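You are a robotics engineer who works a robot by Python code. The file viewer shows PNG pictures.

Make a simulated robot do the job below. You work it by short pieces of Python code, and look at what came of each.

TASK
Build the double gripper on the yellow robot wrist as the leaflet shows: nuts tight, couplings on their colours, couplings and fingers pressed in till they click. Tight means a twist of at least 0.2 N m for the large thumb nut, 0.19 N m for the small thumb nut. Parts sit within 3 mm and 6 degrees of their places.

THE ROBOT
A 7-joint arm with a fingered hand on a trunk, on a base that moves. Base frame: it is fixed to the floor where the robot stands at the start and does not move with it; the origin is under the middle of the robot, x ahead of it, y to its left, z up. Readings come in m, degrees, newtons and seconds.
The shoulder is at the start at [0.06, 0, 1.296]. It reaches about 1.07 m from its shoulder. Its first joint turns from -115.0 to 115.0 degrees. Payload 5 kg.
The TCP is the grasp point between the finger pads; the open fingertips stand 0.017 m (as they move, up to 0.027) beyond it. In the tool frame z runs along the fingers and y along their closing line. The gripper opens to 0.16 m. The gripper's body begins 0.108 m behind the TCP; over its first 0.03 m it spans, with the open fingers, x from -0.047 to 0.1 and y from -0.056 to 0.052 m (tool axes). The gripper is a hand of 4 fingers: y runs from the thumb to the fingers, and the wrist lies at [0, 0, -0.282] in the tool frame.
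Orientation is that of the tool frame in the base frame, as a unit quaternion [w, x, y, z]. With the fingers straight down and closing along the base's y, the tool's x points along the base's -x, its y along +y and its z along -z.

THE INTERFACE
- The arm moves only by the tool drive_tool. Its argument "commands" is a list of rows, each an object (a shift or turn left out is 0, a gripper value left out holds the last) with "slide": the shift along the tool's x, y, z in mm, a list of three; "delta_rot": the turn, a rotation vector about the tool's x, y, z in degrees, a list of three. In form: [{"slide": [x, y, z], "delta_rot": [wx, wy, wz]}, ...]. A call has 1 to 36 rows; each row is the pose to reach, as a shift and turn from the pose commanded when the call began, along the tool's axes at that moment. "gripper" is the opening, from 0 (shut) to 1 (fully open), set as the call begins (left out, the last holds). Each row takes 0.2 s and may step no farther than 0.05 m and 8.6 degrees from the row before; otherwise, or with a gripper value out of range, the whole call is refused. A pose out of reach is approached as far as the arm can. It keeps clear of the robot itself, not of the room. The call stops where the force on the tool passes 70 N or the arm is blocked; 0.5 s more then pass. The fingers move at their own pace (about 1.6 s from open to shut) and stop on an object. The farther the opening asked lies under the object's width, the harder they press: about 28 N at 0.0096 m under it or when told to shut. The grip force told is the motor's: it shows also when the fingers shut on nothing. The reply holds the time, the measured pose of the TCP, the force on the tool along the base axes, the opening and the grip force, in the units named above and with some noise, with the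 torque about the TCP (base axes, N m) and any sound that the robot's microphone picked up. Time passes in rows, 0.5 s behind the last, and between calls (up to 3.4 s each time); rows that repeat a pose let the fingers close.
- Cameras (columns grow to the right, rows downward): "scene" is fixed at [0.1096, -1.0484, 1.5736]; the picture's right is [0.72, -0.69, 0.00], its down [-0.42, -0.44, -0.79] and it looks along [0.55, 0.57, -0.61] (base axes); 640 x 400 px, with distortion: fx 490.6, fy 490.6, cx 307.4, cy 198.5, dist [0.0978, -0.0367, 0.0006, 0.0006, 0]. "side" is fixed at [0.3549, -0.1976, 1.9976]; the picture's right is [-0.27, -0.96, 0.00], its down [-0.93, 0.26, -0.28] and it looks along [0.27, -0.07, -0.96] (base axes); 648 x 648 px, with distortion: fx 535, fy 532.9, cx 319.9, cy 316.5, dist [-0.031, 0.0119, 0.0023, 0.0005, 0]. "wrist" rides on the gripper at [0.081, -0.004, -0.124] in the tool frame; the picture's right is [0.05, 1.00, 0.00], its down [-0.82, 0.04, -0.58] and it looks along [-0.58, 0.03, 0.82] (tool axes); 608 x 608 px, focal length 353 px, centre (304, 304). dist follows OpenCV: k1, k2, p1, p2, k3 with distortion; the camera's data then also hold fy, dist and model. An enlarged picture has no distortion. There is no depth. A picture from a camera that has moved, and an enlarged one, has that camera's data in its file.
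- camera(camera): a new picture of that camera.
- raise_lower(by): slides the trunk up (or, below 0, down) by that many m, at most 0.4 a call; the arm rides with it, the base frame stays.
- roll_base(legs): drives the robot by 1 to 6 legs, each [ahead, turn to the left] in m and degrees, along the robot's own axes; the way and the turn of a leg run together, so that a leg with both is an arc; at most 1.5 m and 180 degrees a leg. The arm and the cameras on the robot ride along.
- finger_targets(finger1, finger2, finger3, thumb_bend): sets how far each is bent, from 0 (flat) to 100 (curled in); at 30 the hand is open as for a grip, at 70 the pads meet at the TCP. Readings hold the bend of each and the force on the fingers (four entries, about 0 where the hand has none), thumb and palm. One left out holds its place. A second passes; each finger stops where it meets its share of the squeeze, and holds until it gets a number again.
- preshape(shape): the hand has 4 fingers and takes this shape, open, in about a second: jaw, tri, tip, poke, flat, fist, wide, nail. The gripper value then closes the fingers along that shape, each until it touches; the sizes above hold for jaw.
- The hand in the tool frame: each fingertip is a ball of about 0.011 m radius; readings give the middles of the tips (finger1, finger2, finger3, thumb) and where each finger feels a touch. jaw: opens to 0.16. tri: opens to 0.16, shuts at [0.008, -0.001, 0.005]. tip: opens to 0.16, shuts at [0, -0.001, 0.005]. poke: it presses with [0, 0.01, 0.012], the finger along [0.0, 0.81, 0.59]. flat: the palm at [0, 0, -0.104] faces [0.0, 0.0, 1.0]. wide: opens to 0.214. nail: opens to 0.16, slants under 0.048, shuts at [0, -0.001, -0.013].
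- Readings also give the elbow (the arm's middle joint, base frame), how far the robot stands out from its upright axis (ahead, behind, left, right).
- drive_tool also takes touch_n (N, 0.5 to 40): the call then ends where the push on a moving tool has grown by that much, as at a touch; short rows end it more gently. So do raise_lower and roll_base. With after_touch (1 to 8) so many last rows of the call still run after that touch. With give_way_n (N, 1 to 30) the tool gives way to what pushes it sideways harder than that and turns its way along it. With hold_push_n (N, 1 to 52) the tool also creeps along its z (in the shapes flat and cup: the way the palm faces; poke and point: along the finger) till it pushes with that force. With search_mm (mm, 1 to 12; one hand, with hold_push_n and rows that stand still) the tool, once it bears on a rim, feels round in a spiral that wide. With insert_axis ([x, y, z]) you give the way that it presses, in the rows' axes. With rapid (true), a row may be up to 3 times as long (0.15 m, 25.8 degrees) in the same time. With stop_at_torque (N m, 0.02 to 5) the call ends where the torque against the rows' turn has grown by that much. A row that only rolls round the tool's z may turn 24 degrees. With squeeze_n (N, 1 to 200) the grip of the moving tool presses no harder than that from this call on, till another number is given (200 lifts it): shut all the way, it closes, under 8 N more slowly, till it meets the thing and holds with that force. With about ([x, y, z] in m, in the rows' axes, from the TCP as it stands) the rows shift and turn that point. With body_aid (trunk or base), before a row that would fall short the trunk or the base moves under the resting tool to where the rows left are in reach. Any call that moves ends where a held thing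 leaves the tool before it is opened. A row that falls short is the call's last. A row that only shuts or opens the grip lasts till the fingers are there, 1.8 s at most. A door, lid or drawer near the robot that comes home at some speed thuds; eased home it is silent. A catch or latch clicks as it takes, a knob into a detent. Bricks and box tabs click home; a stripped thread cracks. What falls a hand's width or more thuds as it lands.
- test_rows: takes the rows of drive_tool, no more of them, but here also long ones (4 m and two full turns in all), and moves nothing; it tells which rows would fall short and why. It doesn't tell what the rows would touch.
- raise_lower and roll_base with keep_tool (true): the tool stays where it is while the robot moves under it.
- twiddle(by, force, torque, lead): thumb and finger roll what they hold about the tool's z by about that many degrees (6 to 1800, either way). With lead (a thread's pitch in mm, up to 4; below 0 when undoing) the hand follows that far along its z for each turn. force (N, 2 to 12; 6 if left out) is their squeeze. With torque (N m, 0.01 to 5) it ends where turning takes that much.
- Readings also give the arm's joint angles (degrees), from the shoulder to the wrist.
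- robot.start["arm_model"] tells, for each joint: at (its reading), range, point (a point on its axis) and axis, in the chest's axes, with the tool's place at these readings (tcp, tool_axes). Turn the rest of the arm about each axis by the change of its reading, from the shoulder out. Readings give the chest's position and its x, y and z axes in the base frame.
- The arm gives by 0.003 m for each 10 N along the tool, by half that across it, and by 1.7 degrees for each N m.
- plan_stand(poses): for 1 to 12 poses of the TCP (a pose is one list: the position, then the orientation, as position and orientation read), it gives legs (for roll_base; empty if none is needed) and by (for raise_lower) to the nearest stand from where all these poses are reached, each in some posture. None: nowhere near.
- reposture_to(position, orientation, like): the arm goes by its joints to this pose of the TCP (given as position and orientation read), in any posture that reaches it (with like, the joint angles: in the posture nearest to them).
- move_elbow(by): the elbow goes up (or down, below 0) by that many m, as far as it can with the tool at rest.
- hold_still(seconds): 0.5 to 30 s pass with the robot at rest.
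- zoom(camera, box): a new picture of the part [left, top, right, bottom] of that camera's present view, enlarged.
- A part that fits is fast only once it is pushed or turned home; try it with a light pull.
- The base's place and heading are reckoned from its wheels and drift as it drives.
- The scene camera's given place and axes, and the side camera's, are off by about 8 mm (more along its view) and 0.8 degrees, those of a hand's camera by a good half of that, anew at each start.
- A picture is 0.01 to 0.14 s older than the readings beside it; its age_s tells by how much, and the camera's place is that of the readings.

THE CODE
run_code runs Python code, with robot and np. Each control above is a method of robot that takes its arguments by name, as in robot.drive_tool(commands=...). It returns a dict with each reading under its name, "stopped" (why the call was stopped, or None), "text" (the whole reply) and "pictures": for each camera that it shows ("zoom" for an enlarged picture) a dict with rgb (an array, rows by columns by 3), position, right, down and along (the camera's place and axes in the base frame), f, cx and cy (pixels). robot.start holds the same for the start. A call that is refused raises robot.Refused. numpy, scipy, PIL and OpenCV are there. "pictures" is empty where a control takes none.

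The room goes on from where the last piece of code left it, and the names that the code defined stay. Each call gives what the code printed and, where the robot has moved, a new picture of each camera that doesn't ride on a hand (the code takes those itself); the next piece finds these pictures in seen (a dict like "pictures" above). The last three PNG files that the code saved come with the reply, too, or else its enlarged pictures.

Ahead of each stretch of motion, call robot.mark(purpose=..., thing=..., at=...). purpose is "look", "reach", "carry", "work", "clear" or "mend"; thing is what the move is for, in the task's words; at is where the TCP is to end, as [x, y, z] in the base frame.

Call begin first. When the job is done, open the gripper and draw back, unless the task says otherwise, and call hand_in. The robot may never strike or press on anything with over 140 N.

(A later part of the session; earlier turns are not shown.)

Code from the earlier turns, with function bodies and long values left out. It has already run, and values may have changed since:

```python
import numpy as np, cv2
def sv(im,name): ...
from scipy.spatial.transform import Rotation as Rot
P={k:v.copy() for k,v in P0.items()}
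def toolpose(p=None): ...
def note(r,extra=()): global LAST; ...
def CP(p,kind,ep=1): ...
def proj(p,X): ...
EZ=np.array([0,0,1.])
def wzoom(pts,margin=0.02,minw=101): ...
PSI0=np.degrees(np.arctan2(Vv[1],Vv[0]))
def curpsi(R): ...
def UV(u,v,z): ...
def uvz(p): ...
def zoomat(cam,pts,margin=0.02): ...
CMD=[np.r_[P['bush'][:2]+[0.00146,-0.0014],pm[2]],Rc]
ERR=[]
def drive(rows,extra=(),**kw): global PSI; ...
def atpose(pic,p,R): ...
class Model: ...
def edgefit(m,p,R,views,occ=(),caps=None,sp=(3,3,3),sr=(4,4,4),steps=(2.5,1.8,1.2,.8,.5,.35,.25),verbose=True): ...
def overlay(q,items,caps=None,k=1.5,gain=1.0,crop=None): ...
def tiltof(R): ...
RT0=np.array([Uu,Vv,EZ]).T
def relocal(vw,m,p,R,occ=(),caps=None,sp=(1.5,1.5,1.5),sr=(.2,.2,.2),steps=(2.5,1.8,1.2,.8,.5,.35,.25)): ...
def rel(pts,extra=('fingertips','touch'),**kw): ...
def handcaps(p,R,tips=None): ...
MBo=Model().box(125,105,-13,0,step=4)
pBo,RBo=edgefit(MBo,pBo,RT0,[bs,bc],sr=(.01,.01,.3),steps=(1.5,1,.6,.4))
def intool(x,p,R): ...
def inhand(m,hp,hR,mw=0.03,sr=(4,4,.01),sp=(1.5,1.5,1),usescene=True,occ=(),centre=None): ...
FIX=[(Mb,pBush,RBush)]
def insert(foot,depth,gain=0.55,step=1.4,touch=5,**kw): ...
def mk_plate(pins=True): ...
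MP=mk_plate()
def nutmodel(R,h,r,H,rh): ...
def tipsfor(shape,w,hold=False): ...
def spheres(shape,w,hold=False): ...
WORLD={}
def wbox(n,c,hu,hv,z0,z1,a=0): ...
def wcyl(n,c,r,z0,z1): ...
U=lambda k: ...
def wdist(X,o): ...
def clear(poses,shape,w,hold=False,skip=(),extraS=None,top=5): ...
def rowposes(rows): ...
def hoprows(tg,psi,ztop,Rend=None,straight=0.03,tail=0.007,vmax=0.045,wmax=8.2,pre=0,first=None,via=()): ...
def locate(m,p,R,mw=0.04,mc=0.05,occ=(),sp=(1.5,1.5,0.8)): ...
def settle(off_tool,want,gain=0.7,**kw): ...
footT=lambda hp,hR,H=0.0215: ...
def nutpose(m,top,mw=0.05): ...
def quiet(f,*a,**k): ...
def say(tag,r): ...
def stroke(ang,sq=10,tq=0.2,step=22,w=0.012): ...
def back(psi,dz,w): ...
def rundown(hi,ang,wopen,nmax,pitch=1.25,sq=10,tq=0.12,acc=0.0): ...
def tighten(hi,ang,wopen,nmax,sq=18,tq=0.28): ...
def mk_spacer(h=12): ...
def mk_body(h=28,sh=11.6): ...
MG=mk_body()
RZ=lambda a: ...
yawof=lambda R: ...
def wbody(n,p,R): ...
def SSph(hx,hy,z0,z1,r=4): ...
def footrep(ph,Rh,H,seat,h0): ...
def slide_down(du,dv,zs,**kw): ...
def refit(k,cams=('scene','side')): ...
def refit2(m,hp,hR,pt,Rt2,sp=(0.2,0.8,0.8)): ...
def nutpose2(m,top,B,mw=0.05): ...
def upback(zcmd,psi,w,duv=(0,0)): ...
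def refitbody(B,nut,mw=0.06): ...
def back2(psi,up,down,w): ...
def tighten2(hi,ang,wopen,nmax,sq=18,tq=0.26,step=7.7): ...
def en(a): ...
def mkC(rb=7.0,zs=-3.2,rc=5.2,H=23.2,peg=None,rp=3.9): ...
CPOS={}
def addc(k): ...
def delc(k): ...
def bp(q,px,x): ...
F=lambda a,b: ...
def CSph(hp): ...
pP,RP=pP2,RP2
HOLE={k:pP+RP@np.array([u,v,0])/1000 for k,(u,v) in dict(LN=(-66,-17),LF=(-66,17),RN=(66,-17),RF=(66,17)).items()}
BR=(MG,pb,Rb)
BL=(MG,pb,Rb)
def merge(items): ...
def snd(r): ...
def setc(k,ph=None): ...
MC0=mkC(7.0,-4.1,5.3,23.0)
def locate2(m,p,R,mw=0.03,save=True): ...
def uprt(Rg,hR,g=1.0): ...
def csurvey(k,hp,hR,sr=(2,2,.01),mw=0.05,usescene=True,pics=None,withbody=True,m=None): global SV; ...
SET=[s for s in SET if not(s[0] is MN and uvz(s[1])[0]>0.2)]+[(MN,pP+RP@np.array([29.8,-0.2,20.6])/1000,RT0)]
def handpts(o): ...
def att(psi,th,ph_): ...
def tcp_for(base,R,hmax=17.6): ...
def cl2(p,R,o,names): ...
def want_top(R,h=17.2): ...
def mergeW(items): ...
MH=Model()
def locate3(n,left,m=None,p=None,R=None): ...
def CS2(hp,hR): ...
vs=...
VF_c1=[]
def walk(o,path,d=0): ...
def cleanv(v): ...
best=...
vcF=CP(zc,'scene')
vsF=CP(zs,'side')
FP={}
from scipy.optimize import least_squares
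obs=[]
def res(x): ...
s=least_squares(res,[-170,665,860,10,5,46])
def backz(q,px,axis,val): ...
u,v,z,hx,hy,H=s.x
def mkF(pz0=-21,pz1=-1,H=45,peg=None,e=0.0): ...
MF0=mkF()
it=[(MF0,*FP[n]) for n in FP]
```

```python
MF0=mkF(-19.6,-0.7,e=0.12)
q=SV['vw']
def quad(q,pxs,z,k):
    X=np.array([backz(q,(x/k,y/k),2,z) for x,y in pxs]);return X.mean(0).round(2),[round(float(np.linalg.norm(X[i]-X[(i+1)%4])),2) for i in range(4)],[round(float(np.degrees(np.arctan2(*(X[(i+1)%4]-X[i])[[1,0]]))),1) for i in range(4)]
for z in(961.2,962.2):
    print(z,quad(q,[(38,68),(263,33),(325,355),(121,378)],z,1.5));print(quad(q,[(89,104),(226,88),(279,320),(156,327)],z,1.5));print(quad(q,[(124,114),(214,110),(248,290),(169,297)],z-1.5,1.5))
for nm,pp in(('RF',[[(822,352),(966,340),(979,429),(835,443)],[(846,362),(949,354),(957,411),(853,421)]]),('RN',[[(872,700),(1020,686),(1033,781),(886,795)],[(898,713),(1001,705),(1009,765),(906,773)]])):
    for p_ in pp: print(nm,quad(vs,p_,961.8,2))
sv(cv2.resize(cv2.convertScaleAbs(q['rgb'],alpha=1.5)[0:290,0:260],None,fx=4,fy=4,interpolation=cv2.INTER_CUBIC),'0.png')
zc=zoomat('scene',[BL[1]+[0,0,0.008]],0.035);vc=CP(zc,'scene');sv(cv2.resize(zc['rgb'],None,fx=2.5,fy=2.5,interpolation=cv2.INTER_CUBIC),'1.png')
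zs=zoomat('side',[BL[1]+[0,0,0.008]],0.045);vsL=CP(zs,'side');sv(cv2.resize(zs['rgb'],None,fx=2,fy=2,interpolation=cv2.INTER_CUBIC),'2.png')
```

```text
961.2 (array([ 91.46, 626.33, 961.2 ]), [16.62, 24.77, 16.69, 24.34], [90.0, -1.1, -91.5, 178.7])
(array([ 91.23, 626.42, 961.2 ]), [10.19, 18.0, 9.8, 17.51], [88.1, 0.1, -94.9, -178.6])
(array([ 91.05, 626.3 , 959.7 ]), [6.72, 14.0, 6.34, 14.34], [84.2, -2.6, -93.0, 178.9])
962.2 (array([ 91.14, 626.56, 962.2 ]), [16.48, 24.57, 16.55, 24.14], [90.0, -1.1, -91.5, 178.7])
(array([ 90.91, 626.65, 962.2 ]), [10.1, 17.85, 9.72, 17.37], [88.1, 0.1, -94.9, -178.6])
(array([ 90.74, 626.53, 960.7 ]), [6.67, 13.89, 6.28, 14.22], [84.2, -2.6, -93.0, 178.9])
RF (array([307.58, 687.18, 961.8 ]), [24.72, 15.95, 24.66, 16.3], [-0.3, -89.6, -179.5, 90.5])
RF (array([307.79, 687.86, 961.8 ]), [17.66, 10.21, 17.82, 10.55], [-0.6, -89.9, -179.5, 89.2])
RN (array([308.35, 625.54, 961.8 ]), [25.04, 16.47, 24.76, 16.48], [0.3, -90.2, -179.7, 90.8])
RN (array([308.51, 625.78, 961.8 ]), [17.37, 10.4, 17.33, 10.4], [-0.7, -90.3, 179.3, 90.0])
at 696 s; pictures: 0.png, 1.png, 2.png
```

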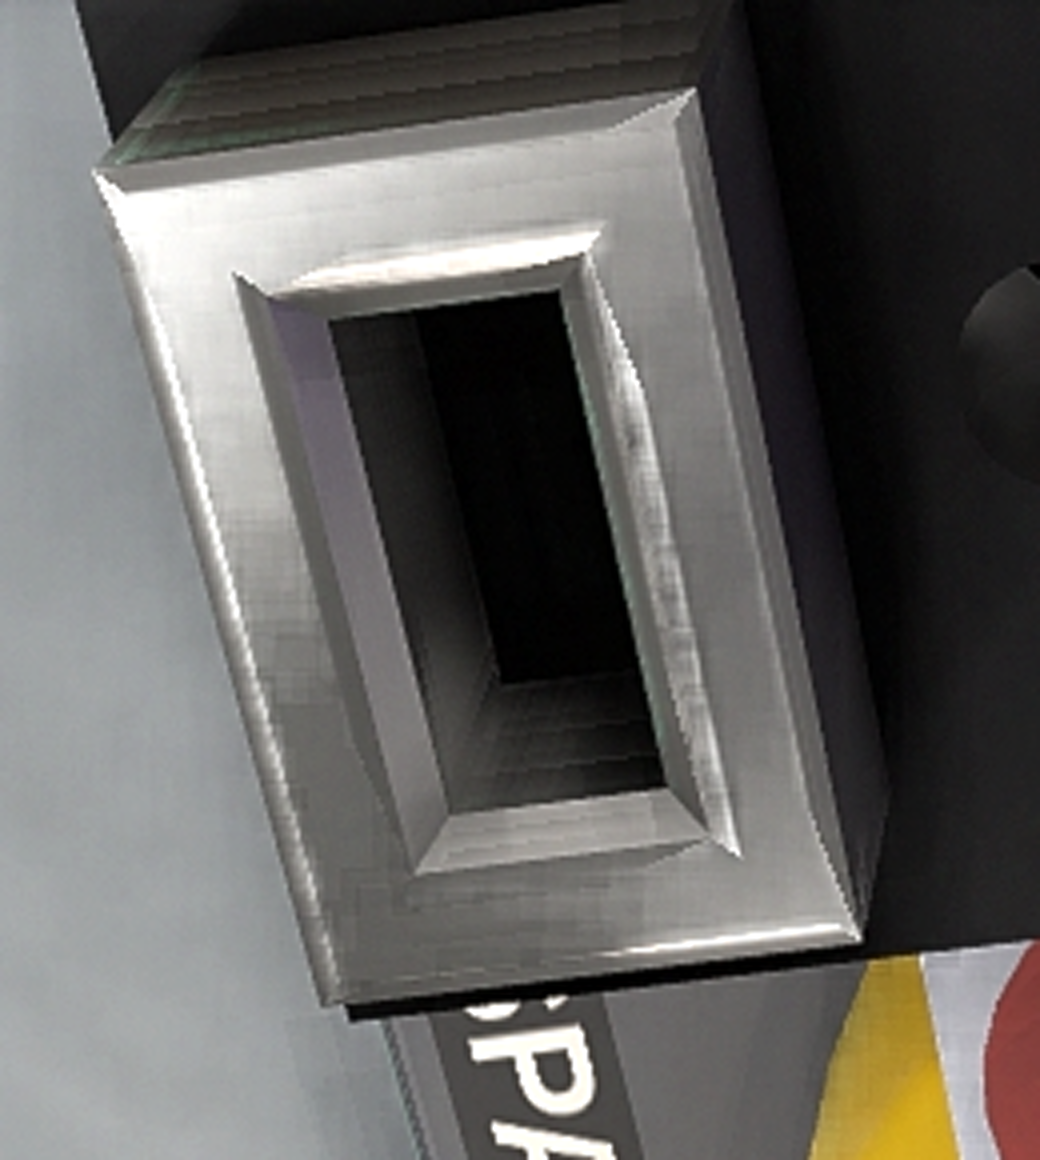

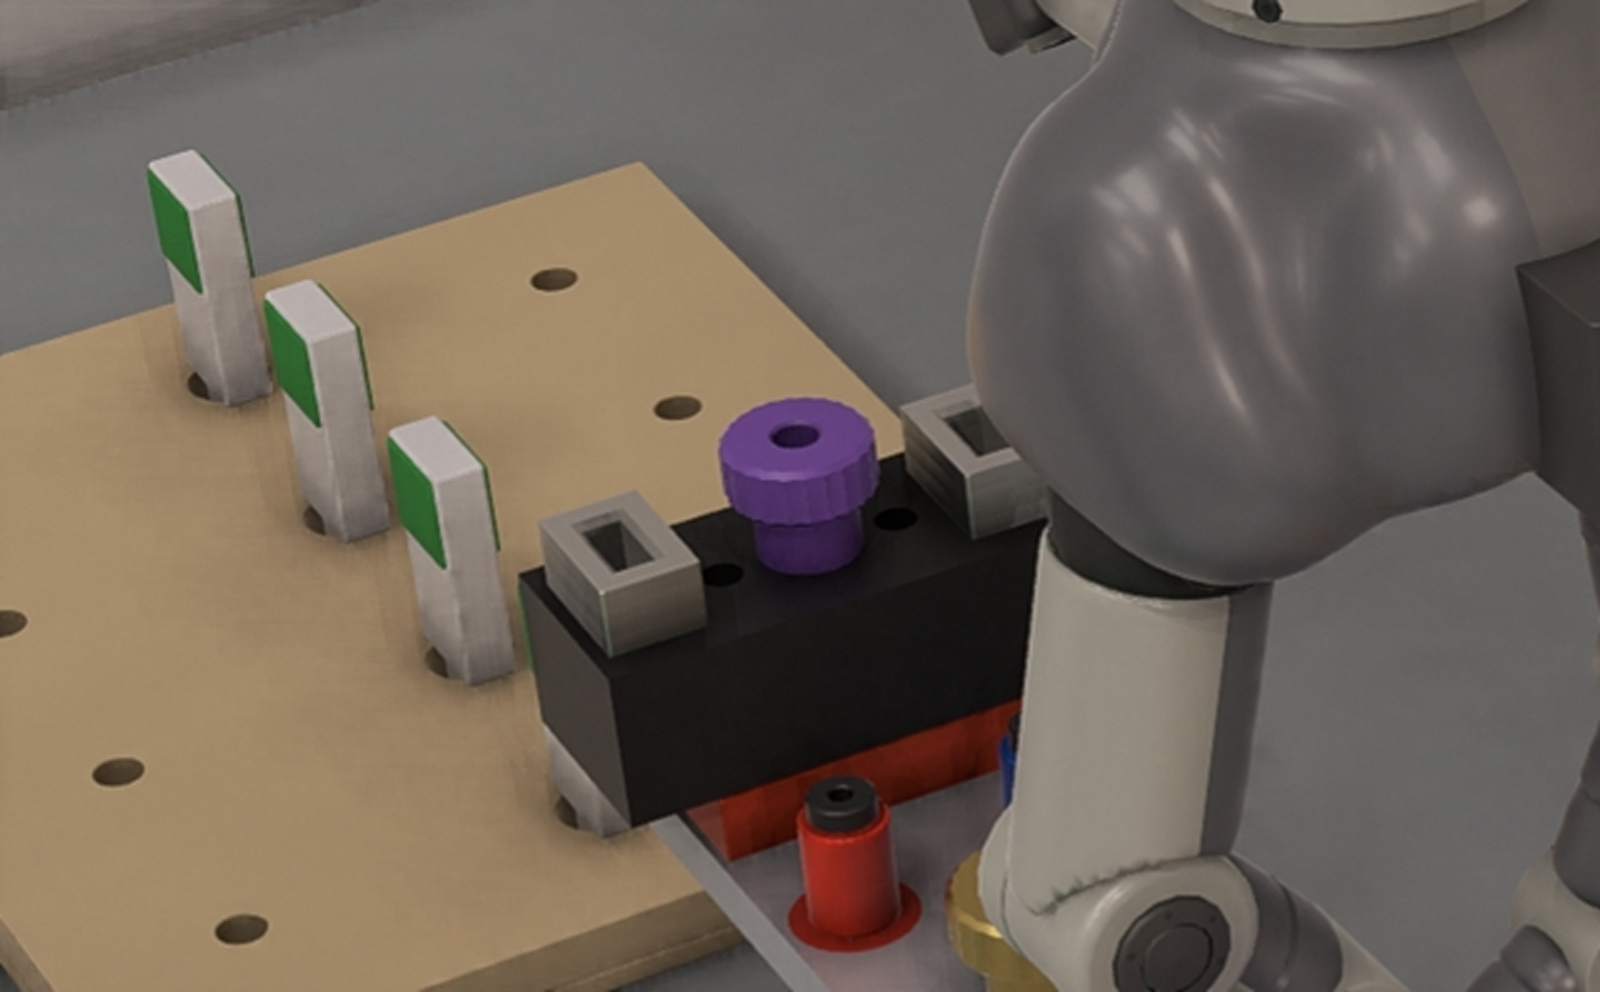

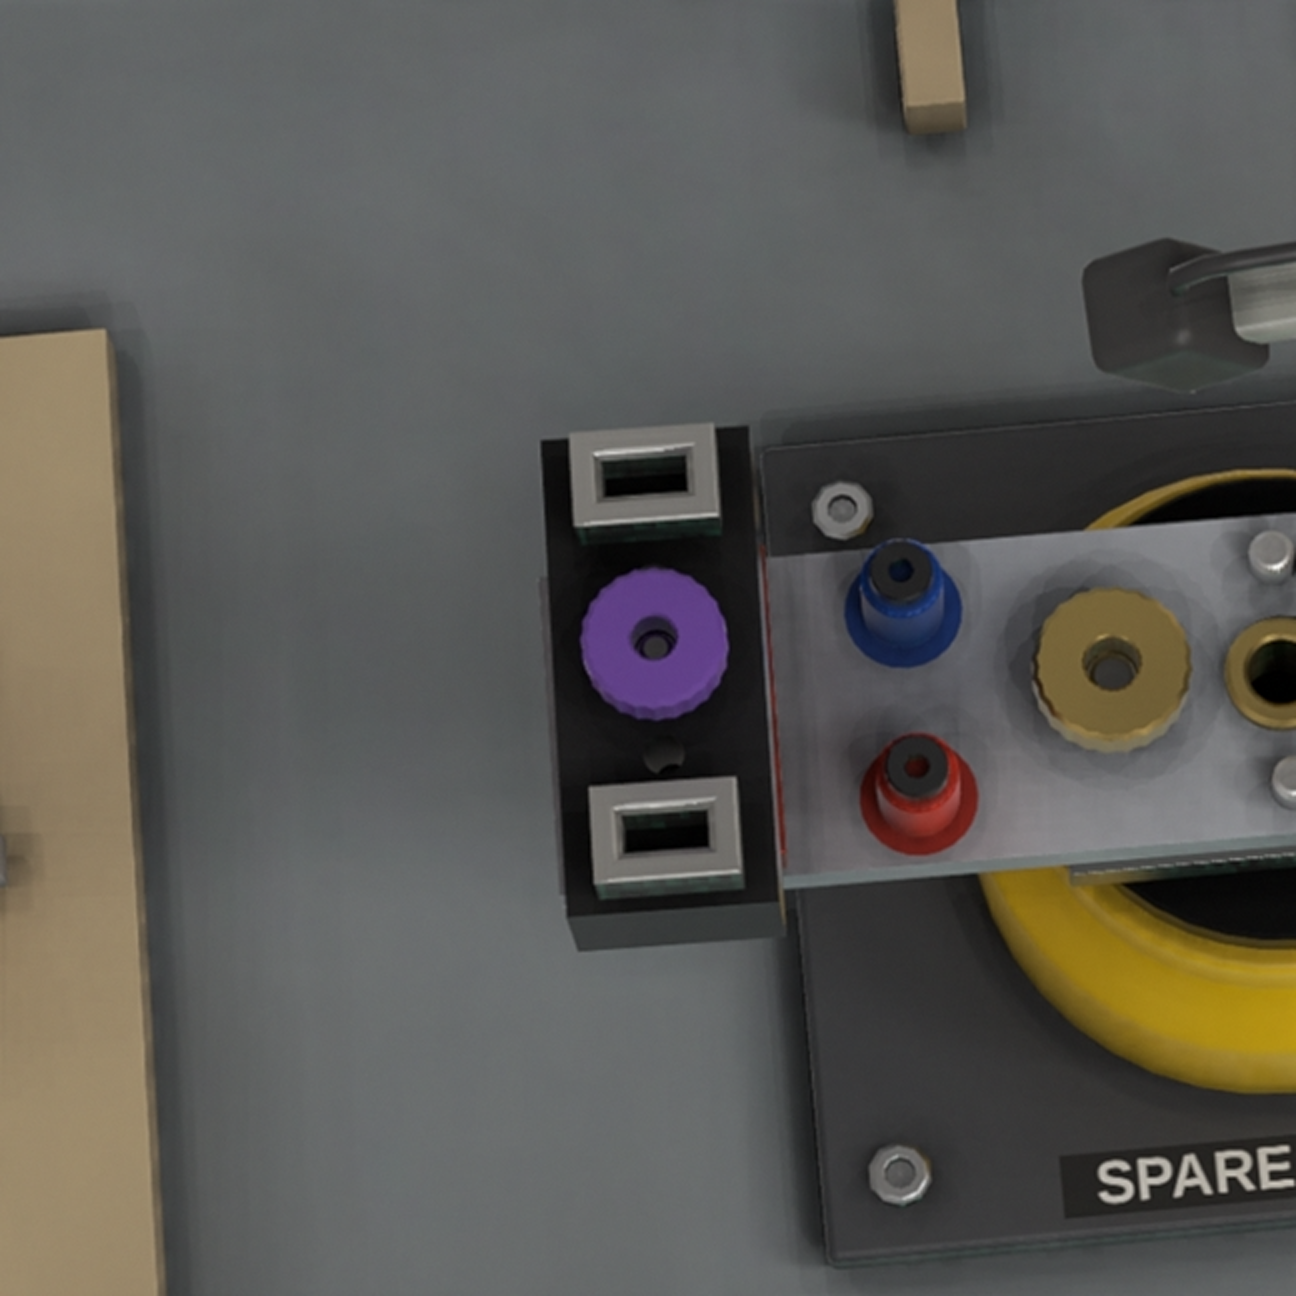

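```python
def mkG():
    m=Model();m.box(18,42,-28,0)
    for s in(-31,31):
        m.box(12.3,8.3,0,12,c=(0,s));m.rectangle(8.8,4.8,12,c=(0,s),step=1.0);m.rectangle(7.3,3.3,10.5,c=(0,s),step=1.0)
        m.sub.append(('b',(8.8,4.8),10.45,13,(0,s)));m.sub.append(('b',(7.3,3.3),0,13,(0,s)))
    return m
MG2=mkG()
vsL2,_,_=relocal(vsL,merge([(MP,pP,RP)]+FIX),pP,RP,SET+FIX,None,sp=(1.5,1.5,.5),sr=(.01,.01,.05),steps=(2.5,1.8,1.2,.8,.5))
oth=[s for s in SET if s[0] is not MG]
pt,Rt=toolpose();caps=handcaps(pt,Rt)
pL,RL=edgefit(MG2,BL[1]+[0,0,0.0005],BL[2],[vsL2,vc,SV['vw']],oth,None,sp=(1,1,.5),sr=(.1,.1,1),steps=(1.2,.8,.5,.35,.25));print('L',(uvz(pL)*1000).round(2),yawof(RL),tiltof(RL))
pR,RR=edgefit(MG2,BR[1]+UV(.9,-.3,.6)/1000,BR[2],[vs,SV['vc']],oth,None,sp=(1,1,.5),sr=(.1,.1,1),steps=(1.2,.8,.5,.35,.25));print('R',(uvz(pR)*1000).round(2),yawof(RR),tiltof(RR))
it=[(MG2,pL,RL),(MG2,pR,RR)]+oth
sv(np.hstack([overlay(vsL2,it,None,k=3)[560:1480,750:1250],overlay(vs,it,None,k=3)[450:1370,1120:1620]]),'0.png');sv(overlay(vc,it,caps,k=3.5)[500:1200,650:1550],'1.png');sv(overlay(SV['vw'],it,None,k=2),'2.png')
```

```text
fit d [ 0.07 -0.    0.14] [-0.   -0.    0.07] sd [0.05 0.12 0.45] [0.01 0.01 0.04] n [471] inl 0.7
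   fit d [ 0.29 -0.13 -0.65] [0.02 0.14 0.09] sd [0.02 0.01 0.04] [0.06 0.07 0.04] n [676, 619, 258] inl 0.72
L [ 91.69 657.24 949.53] -0.9498248794645775 [-0.2   0.01]
   fit d [-0.01 -0.08  0.01] [-0.04 -0.04 -0.02] sd [0.03 0.04 0.08] [0.07 0.08 0.06] n [673, 246] inl 0.77
R [307.96 656.58 950.19] 0.7300772146956144 [-0.2   0.03]
at 696 s; pictures: 0.png, 1.png, 2.png
```

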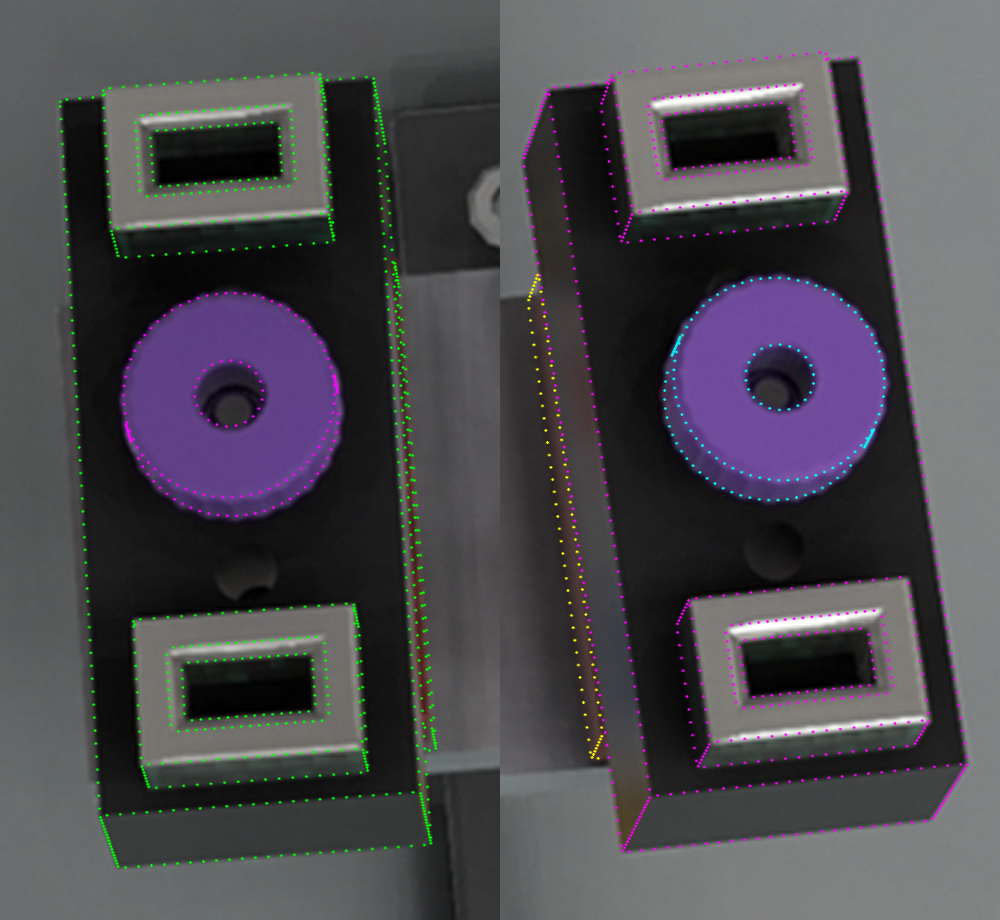

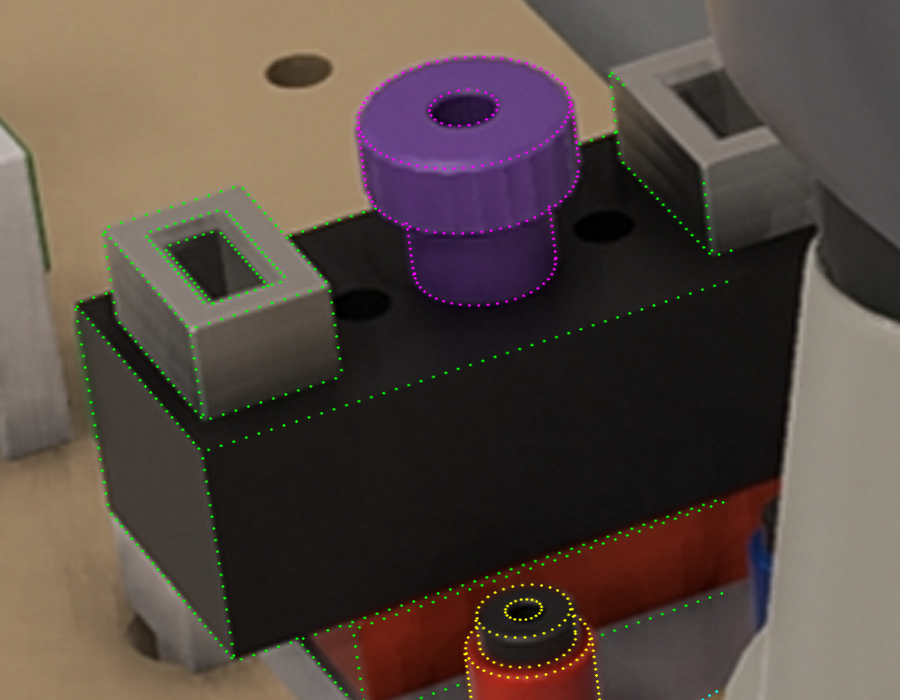

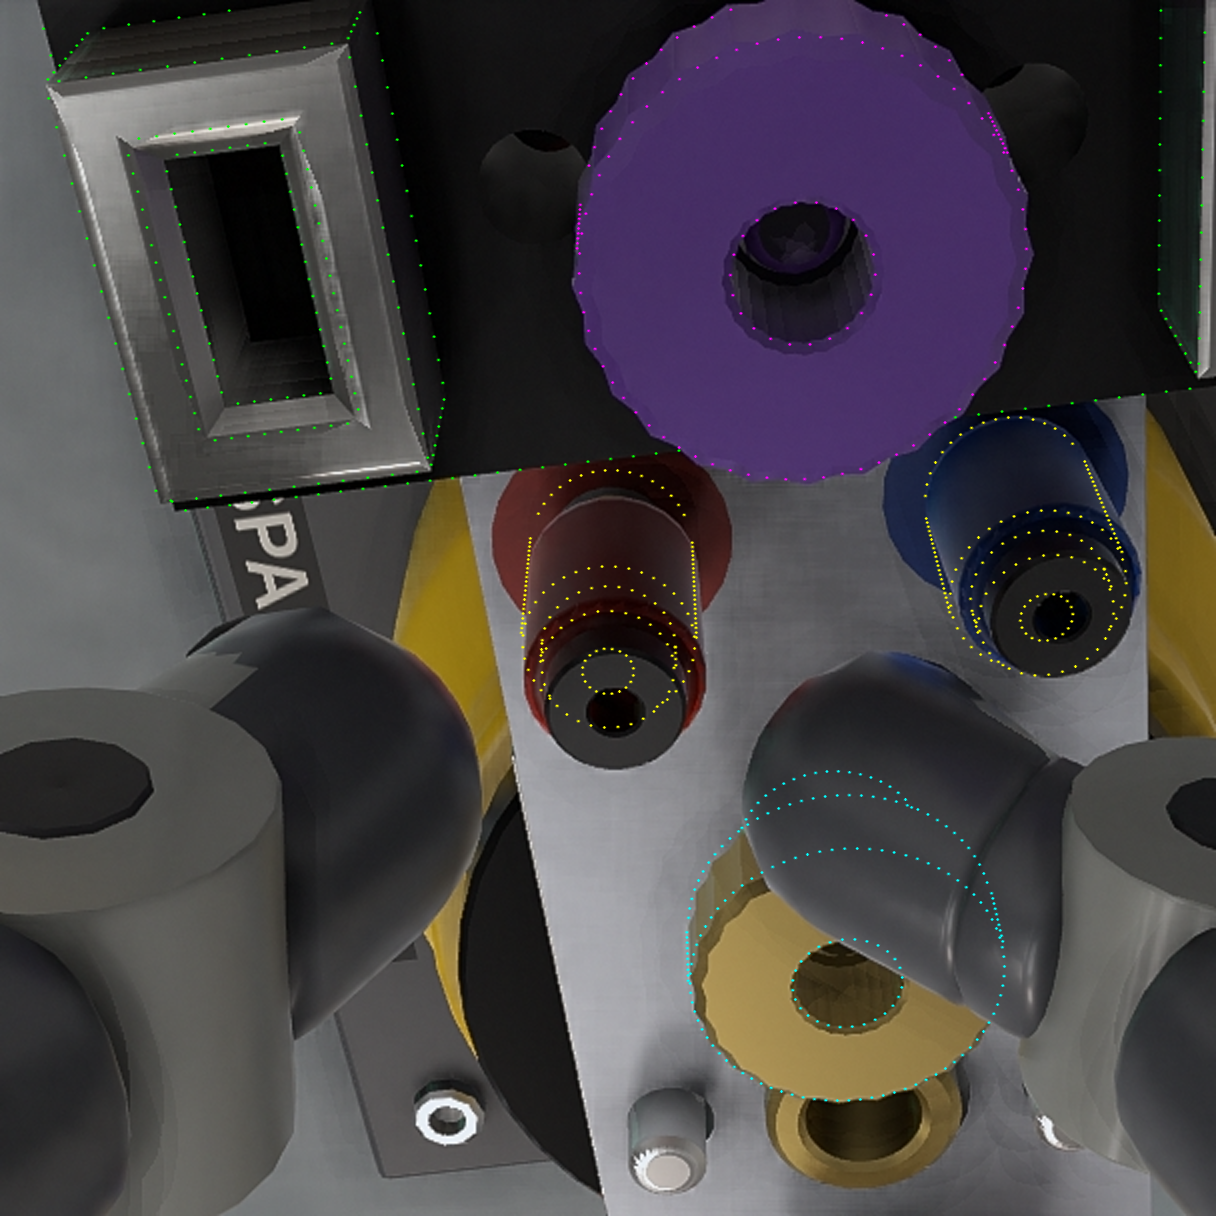

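```python
BL=(MG2,pL,RL);BR=(MG2,pR,RR)
SET[:]=[s for s in SET if s[0] is not MG and not(s[0] is MC0 and np.linalg.norm(s[1]-HOLE['RF'])<0.03)]+[BL,BR,best]
wbody('bL',pL,RL);wbody('bR',pR,RR)
SOCK={s+t:(B[1]+B[2]@np.array([0,0.031*g,0.012]),RT0@Rot.from_rotvec([0,0,np.radians(yawof(B[2]))]).as_matrix()) for s,B in(('L',BL),('R',BR)) for t,g in(('F',1),('N',-1))}
print({k:((uvz(v[0])*1000).round(2),round(yawof(v[1]),2)) for k,v in SOCK.items()})
for i,n in enumerate(FP):
    FP[n]=(UV(-230.85+60*i,666.12,859.25)/1000,RT0);wbox(n,uvz(FP[n][0])*1000,11,6,814,859.3)
THF=4.6
def wantF(R,d=12.0): return np.array([-0.3,-1.0,4.6])+d*(R.T@EZ)
def FS(hp,hR): return np.array([np.r_[hp*1000-hR[:,2]*z+hR[:,0]*x,r_] for z,xs,r_ in((3,(-6,6),6.5),(14,(-6,6),6.5),(26,(-6,6),6),(40,(-6,6),6),(52,(-4,4),4)) for x in xs])
Rg=att(PSI0+270.4,THF,0);wt=wantF(Rg);print(wt)
tg=FP['f4'][0]-Rg@wt/1000
print(clear([(tg,Rg)],'tip',0.03,False,top=4))
for k,o in(('RN','RF'),('RF','RN')):
    c=uvz(SOCK[o][0])*1000;wbox('tmp',c,11,6,c[2],c[2]+45)
    p=SOCK[k][0]+[0,0,0.045]-Rg@wt/1000;print(k,clear([(p,Rg)],'tip',0.011,True,top=3),clear([(p,Rg)],'tip',0.024,False,top=3),clear([(p,Rg)],'tip',0.03,False,top=3),{a:round(b,1) for a,b in cl2(p,Rg,7,['tmp','nR']).items()})
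WORLD.pop('tmp')
```

```text
{'LF': (array([ 92.16, 688.24, 961.52]), -0.95), 'LN': (array([ 91.13, 626.25, 961.53]), -0.95), 'RF': (array([307.52, 687.58, 962.18]), 0.73), 'RN': (array([308.31, 625.59, 962.21]), 0.73)}
[-0.3    -0.0376 -7.3613]
[('f4', (6.6, 'th0', 0)), ('board', (16.1, 'nail3', 0)), ('table', (29.3, 'nail3', 0)), ('f3', (40.1, 'th0', 0))]
RN [('tmp', (10.9, 'f21', 0)), ('nR', (11.4, 'nail1', 0)), ('bRsN', (18.5, 'nail3', 0))] [('tmp', (5.1, 'f21', 0)), ('nR', (11.9, 'nail1', 0)), ('endstud+1', (19.9, 'nail1', 0))] [('tmp', (2.5, 'f21', 0)), ('nR', (12.2, 'nail1', 0)), ('endstud+1', (20.0, 'nail1', 0))] {'f:tmp': 6.4, 'f:nR': 15.3, 'fn:tmp': 26.3, 'fn:nR': 12.1, 't:tmp': 67.3, 't:nR': 36.8, 'tn:tmp': 80.7, 'tn:nR': 44.6}
RF [('tmp', (8.9, 'th1', 0)), ('nR', (9.1, 'nail3', 0)), ('bRsF', (18.5, 'nail3', 0))] [('tmp', (4.4, 'th1', 0)), ('nR', (8.1, 'nail3', 0)), ('endstud+1', (16.8, 'th0', 0))] [('tmp', (2.5, 'th1', 0)), ('nR', (7.9, 'nail3', 0)), ('endstud+1', (15.9, 'nail3', 0))] {'f:tmp': 68.2, 'f:nR': 38.2, 'fn:tmp': 75.6, 'fn:nR': 40.5, 't:tmp': 5.1, 't:nR': 12.0, 'tn:tmp': 22.8, 'tn:nR': 8.9}
at 696 s; pictures: none, as the robot has not moved
```

```python
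for d in(7,8.5,10):
  wt=wantF(Rg,d)
  for k,o in(('RN','RF'),('RF','RN')):
    c=uvz(SOCK[o][0])*1000;wbox('tmp',c,11,6,c[2],c[2]+45)
    p=SOCK[k][0]+[0,0,0.045]-Rg@wt/1000;print(d,k,clear([(p,Rg)],'tip',0.011,True,top=2),clear([(p,Rg)],'tip',0.021,False,top=2))
WORLD.pop('tmp')
wt=wantF(Rg,8.5);tg=FP['f4'][0]-Rg@wt/1000
print([ (np.round(uvz(e[0])*1000),uvz(e[1]).round(1),e[3],round(curpsi(CMD[1])-PSI0)) for e in ERR if uvz(e[0])[0]<-0.0][-22:])
```

```text
7 RN [('tmp', (12.9, 'f21', 0)), ('nR', (16.4, 'nail1', 0))] [('tmp', (8.8, 'f21', 0)), ('nR', (16.8, 'nail1', 0))]
7 RF [('tmp', (12.3, 'th1', 0)), ('nR', (13.9, 'nail3', 0))] [('tmp', (8.7, 'th1', 0)), ('nR', (13.3, 'nail3', 0))]
8.5 RN [('tmp', (12.2, 'f21', 0)), ('nR', (14.9, 'nail1', 0))] [('tmp', (8.0, 'f21', 0)), ('nR', (15.3, 'nail1', 0))]
8.5 RF [('tmp', (11.2, 'th1', 0)), ('nR', (12.5, 'nail3', 0))] [('tmp', (8.0, 'th1', 0)), ('nR', (11.8, 'nail3', 0))]
10 RN [('tmp', (11.6, 'f21', 0)), ('nR', (13.4, 'nail1', 0))] [('tmp', (7.2, 'f21', 0)), ('nR', (13.8, 'nail1', 0))]
10 RF [('tmp', (10.2, 'th1', 0)), ('nR', (11.0, 'nail3', 0))] [('tmp', (6.8, 'th1', 0)), ('nR', (10.3, 'nail3', 0))]
[(array([-170.,  736.,  815.]), array([-1.4, -1.1,  1.3]), False, 272), (array([-168.,  737.,  845.]), array([ 0.9, -0.8,  1.2]), False, 272), (array([-230.,  738.,  840.]), array([0.5, 1. , 0.2]), False, 272), (array([-231.,  737.,  814.]), array([-0.4,  0.5, -0.6]), False, 272), (array([-232.,  737.,  815.]), array([-0.9,  0.9, -0.1]), False, 272), (array([-231.,  736.,  843.]), array([-0.3, -0.2, -2.2]), False, 272), (array([-52., 598., 843.]), array([-0.5,  0.6, -0.5]), False, 272), (array([-52., 598., 835.]), array([-1.8,  2.3, -1.7]), False, 272), (array([-50., 598., 836.]), array([-0.4,  2.1, -2.3]), False, 272), (array([-52.,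 597., 871.]), array([-2.1,  1.2, -3. ]), False, 272), (array([-111.,  600.,  842.]), array([-0.8,  3. , -2.2]), False, 272), (array([-110.,  597.,  838.]), array([-1.5,  2.8, -0.4]), False, 272), (array([-111.,  596.,  835.]), array([-2.2,  2.1, -1.4]), False, 272), (array([-109.,  595.,  871.]), array([-0.7,  0.7, -1.3]), False, 272), (array([-170.,  599.,  840.]), array([-0.2,  3.8, -3.8]), False, 272), (array([-170.,  599.,  839.]), array([-0.3,  3.7, -1.7]), False, 272), (array([-170.,  596.,  837.]), array([ 0.3,  1.2, -2.2]), False, 272), (array([-170.,  596.,  871.]), array([-0. ,  1.1, -3.8]), False, 272), (array([-232.,  597.,  847.]), array([-1.7,  3.2, -1.1]), False, 272), (array([-233.,  596.,  840.]), array([-2.7,  2.1,  0.1]), False, 272), (array([-230.,  596.,  837.]), array([-0.5,  2. , -1.6]), False, 272), (array([-230.,  594.,  871.]), array([-0.6,  0.7, -0.5]), False, 272)]
at 696 s; pictures: none, as the robot has not moved
```

```python
robot.mark(purpose='clear',thing='red coupling',at=[float(x) for x in CMD[0]+[0,0,0.042]])
r=rel([(0,0,z) for z in (4,12,24,35,42)])
DG=10.0
def locF(n,left):
    p,R=FP[n];pt=0.5*(CMD[0]+np.array(LAST['position'])+[0,0,0.0005])
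    z=wzoom([p],0.11);Rt=toolpose(z)[1];vw=atpose(z,pt,Rt);caps=handcaps(pt,Rt)
    items=[(MBo,pBo,RBo)]+[(MH,np.r_[CPOS[q][:2],pBo[2]],RT0) for q in CPOS]+[(MF0,*FP[q]) for q in left]
    occ=[i for i in items if i[0] is not MH]
    vw2,f,D=relocal(vw,mergeW(items),pBo,RBo,occ,caps,sp=(2,2,2),sr=(.1,.1,.2),steps=(5,4,3,2,1.5,1,.7,.5));pt2=f(pt);Rt2=D@Rt
    print('   wide: part in tool',(Rt2.T@(p-pt2)*1000).round(2),'tool-cmd',(uvz(pt2-CMD[0])*1000).round(2),'-reading',(uvz(pt2-LAST['position'])*1000).round(2))
    z=wzoom([p-[0,0,0.015]],0.035);vw=atpose(z,pt2,Rt2);caps=handcaps(pt2,Rt2)
    p3,R3=edgefit(MF0,p,R,[vw],(),caps,sp=(1.5,1.5,0.2),sr=(.1,.1,1.5),steps=(1.8,1.2,.8,.5,.35,.25))
    sv(overlay(vw,[(MF0,p3,R3)],caps),'0.png')
    o=Rt2.T@(p3-pt2)*1000;print('   near: part in tool',o.round(2),'yaw',round(yawof(R3),2));return o,pt2,Rt2,R3
def reachF(n,ztop,e=(-0.8,1.0,-1.0),run=True,pre=0):
    Rg=att(PSI0+270.4,THF,0);wt=wantF(Rg,DG);tg=FP[n][0]-Rg@wt/1000-UV(*e)/1000
    rows=hoprows(tg,PSI0+270.4,ztop,Rend=Rg,pre=pre)
    c=clear(rowposes(rows),'tip',0.028,False,top=4);print(len(rows),c)
    if run and c[0][1][0]>2.5:
        robot.mark(purpose='reach',thing='finger',at=[float(x) for x in tg])
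        drive(rows,('fingertips',),gripper=0.028/0.16,squeeze_n=22)
        o,pt2,Rt2,R3=locF(n,[q for q in FP if q in WORLD]);mv=uvz(Rt2@(o-wt));print('move',mv.round(2));return mv,pt2,Rt2,R3
res=reachF('f4',1.025)
```

```text
t 697.4 stop None pos [0.6145, -0.3865, 0.9905] F [0.7, -0.2, -0.1] T [0.0, -0.02, 0.02] w 0.0001 gf 27.0 ff [0.0, 0.0, 0.0, 0.0, 0.0, 0.0]
   | fingertips: [[0.0299, 0.1034, 0.0023], [0.0005, 0.0061, 0.0048], [-0.0305, 0.0956, 0.004], [0.0004, -0.0101, 0.003]]
   | joints allow a turn about the tool's z of: [280.0, -190.0]
   rows 5 uvz [265.93 675.5  991.87] meas-cmd uvz [-1.08  1.53  0.11] rot [ 0.52 -0.   -0.21] psi-PSI0 271.79 j [7.3, 32.5, -0.5, 119.4, -7.2, 31.9, -19.1]
   cmd moved [-0.  0. 42.] reading uvz [266.8 675.1 990.5]
17 [('f4', (6.6, 'th0', 51)), ('nR', (18.3, 'th0', 0)), ('board', (19.1, 'nail3', 51)), ('bRsF', (24.5, 'f20', 0))]
t 701.3 stop None pos [0.6693, -0.0718, 0.8523] F [-0.4, -0.3, -0.4] T [0.0, -0.01, 0.02] w 0.029 gf 0.0 ff [0.1, 0.1, 0.0, 0.1, 0.0, 0.0]
   | fingertips: [[0.0298, 0.1177, -0.0088], [0.0008, 0.0249, 0.0057], [-0.0297, 0.1247, -0.0149], [-0.0006, -0.0274, 0.0038]]
   | joints allow a turn about the tool's z of: [210.0, -250.0]
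   rows 17 uvz [-51.14 669.72 853.5 ] meas-cmd uvz [-0.79  3.97 -1.41] rot [ 0.03 -0.12 -0.13] psi-PSI0 270.28 j [-33.3, 53.6, -2.8, 107.7, -4.8, 17.1, 27.0]
   fit d [ 0.55 -2.06  0.73] [-0.07  0.02  0.08] sd [0.09 0.06 0.15] [0.04 0.08 0.05] n [520] inl 0.65
   wide: part in tool [-1.17 -3.68 -6.41] tool-cmd [-1.66  4.56 -1.76] -reading [ 0.55 -0.78  0.86]
   fit d [0.3  0.18 0.15] [0.04 0.04 0.4 ] sd [0.12 0.03 0.17] [0.07 0.09 0.14] n [202] inl 0.54
   near: part in tool [-1.47 -3.48 -6.55] yaw 0.4
move [ 1.18 -3.37  0.91]
at 701 s; pictures: scene, side, 0.png
```

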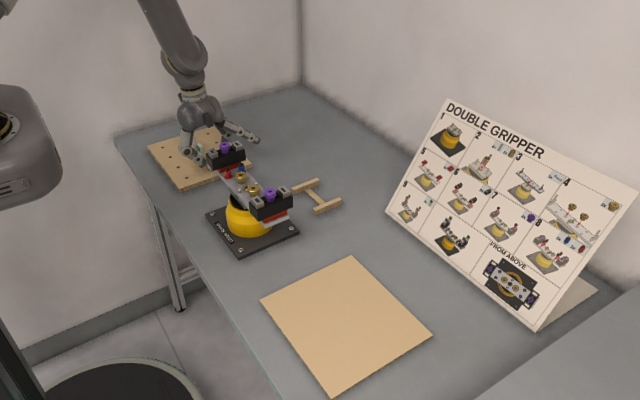

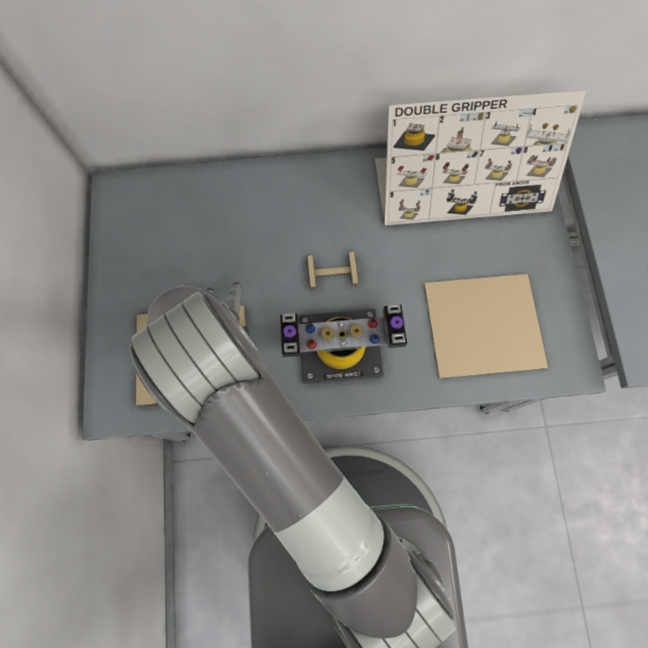

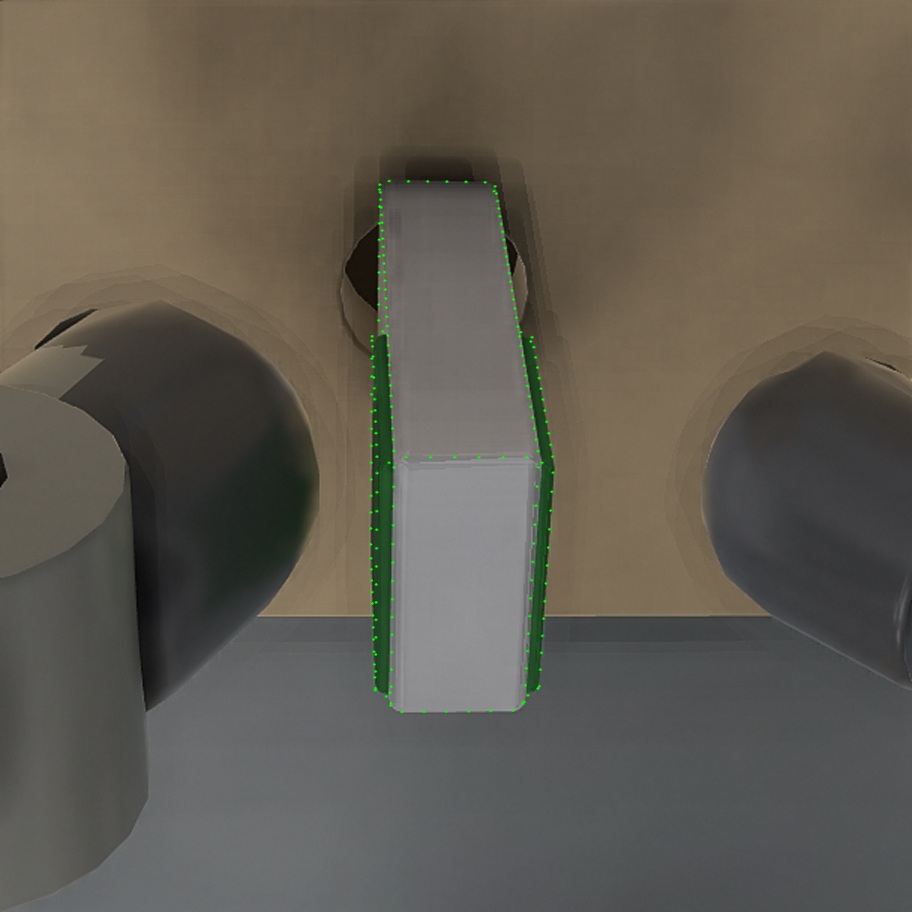

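```python
r=rel([(0.5,-1.6,0.3),(0.9,-2.7,0.5)])
wt=wantF(Rg,DG);o,pt2,Rt2,R3=locF('f4',list(FP));mv=uvz(Rt2@(o-wt));print('move',mv.round(2))
```

```text
t 702.2 stop None pos [0.6639, -0.0725, 0.8542] F [-0.7, -0.3, -1.0] T [0.03, -0.02, -0.04] w 0.029 gf 0.1 ff [0.1, 0.0, 0.0, 0.0, 0.0, 0.0]
   | fingertips: [[0.0302, 0.1205, -0.011], [0.0008, 0.0249, 0.0057], [-0.0297, 0.1247, -0.0149], [-0.0006, -0.0274, 0.0038]]
   | joints allow a turn about the tool's z of: [210.0, -250.0]
   rows 2 uvz [-50.31 668.9  854.61] meas-cmd uvz [-0.85  5.86 -0.8 ] rot [ 0.15 -0.18 -0.19] psi-PSI0 270.22 j [-33.4, 53.2, -2.8, 108.4, -4.7, 16.6, 27.2]
   cmd moved [ 0.9 -2.7  0.5] reading uvz [-50.9 665.9 854.2]
   fit d [ 0.69 -2.56  0.69] [-0.03 -0.02  0.01] sd [0.08 0.07 0.15] [0.04 0.08 0.05] n [531] inl 0.67
   wide: part in tool [-0.01 -0.46 -4.97] tool-cmd [-1.39  3.94 -1.07] -reading [0.04 1.09 0.14]
   fit d [0.27 0.14 0.09] [0.06 0.01 0.52] sd [0.12 0.03 0.17] [0.06 0.09 0.14] n [208] inl 0.6
   near: part in tool [-0.28 -0.31 -5.05] yaw 0.52
move [-0.02 -0.09 -0.33]
at 702 s; pictures: scene, side, 0.png
```

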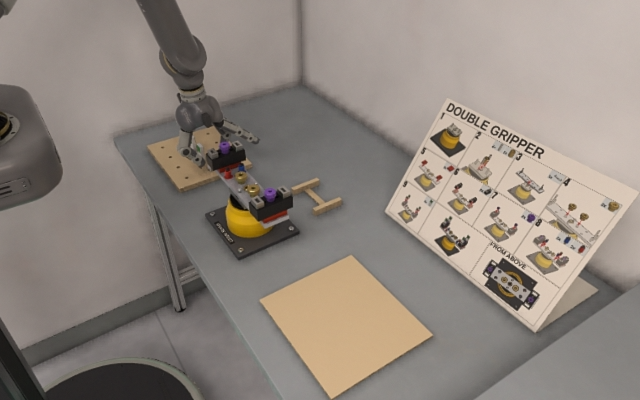

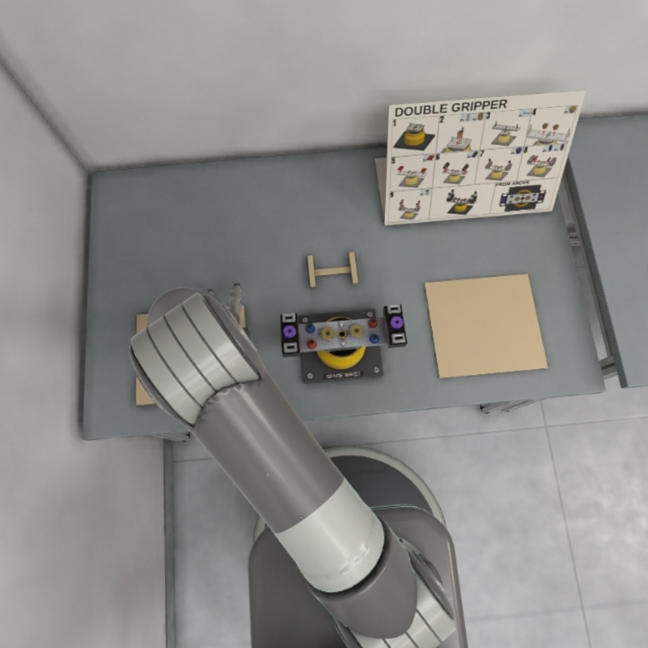

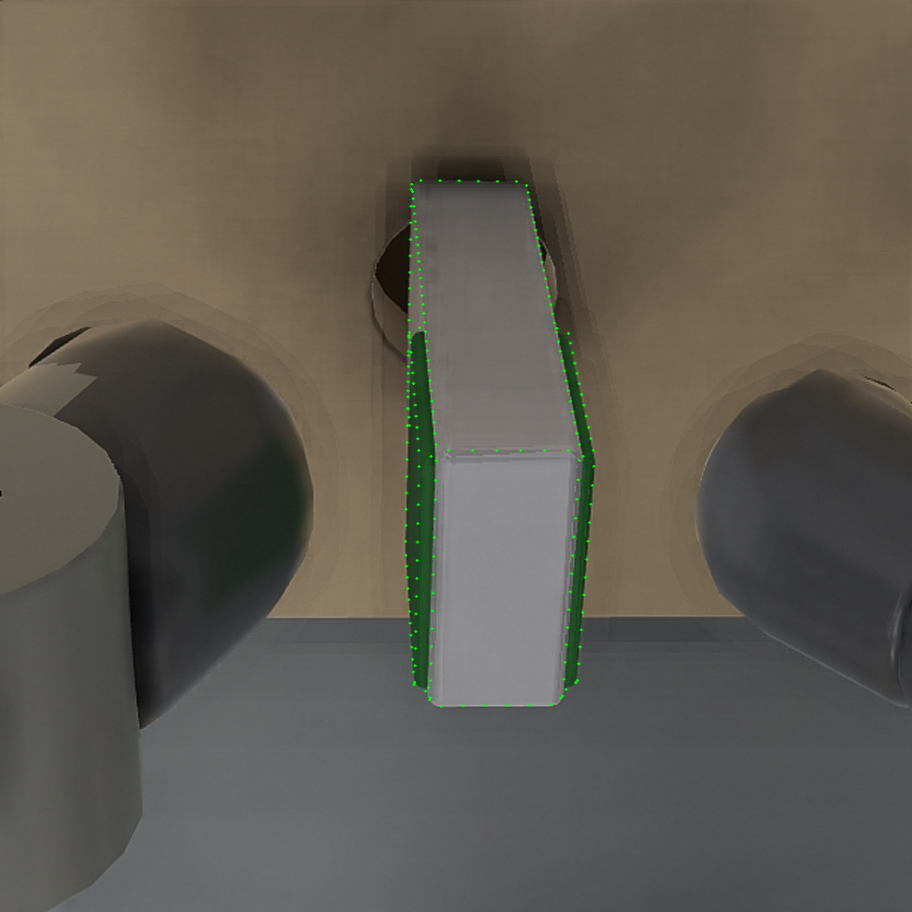

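```python
r=rel([(0,0,0)]*3,gripper=0,squeeze_n=24)
robot.mark(purpose='carry',thing='finger',at=[float(x) for x in SOCK['RF'][0]+[0,0,0.04]])
hp=wt/1000;hR=toolpose()[1].T@RT0
r=rel([(0,0,z) for z in (2,5,9,14,20,28,36)])
MF=mkF(-19.6,-0.7,peg=(7,3,10),e=0.12)
hp,hR=inhand(MF,hp,hR,mw=0.04,sr=(3,3,3),sp=(1.5,1.5,1),usescene=False,centre=hp+[0,0,0.02]);print('yaw',yawof(toolpose()[1]@hR))
```

```text
t 704.3 stop None pos [0.6646, -0.0729, 0.8532] F [-1.0, 0.5, 0.3] T [-0.02, 0.0, 0.0] w 0.0084 gf 24.3 ff [0.0, 21.0, 0.0, 0.0, 20.8, 0.0]
   | mean force: [0.03, 0.05, -0.03]
   | fingertips: [[0.0294, 0.1002, 0.0026], [0.0001, 0.0131, 0.0063], [-0.0307, 0.1011, 0.0019], [0.0001, -0.0159, 0.0031]]
   | touch: [-, [-0.0002, 0.0066, 0.0053], -, [-0.0002, -0.0063, 0.0039]]
   | joints allow a turn about the tool's z of: [210.0, -250.0]
   rows 3 uvz [-50.98 665.67 853.71] meas-cmd uvz [-1.52  2.62 -1.7 ] rot [-0.07 -0.14 -0.13] psi-PSI0 270.29 j [-33.4, 53.3, -2.8, 108.3, -4.7, 16.6, 27.2]
   cmd moved [0. 0. 0.] reading uvz [-50.6 666.7 853.2]
t 706.2 stop None pos [0.6662, -0.0718, 0.8891] F [-0.3, 0.0, -0.2] T [0.01, 0.01, 0.02] w 0.0084 gf 23.5 ff [0.1, 21.0, 0.1, 0.1, 20.9, 0.0]
   | fingertips: [[0.03, 0.0938, 0.0037], [0.0001, 0.0131, 0.0063], [-0.0297, 0.1, 0.0024], [0.0001, -0.0159, 0.0031]]
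   | touch: [-, [-0.0006, 0.0059, 0.0046], -, [0.0007, -0.0055, 0.0036]]
   | joints allow a turn about the tool's z of: [210.0, -240.0]
   rows 7 uvz [-50.89 668.05 889.36] meas-cmd uvz [-1.43  5.   -2.05] rot [ 0.07 -0.08 -0.13] psi-PSI0 270.28 j [-33.5, 48.6, -3.0, 110.3, -5.5, 19.9, 26.1]
   cmd moved [-0. -0. 36.] reading uvz [-52.  668.  889.1]
   fit d [0.4  1.1  0.65] [-1.27  0.21  0.22] sd [0.23 0.05 0.33] [0.09 0.17 0.18] n [190] inl 0.57
   in tool [-0.7   0.95 -5.92] axis in tool deg [-0.36  5.79] tilt uv [0.27 1.13]
yaw 0.21604351428537866
at 706 s; pictures: scene, side, 0.png, 1.png
```

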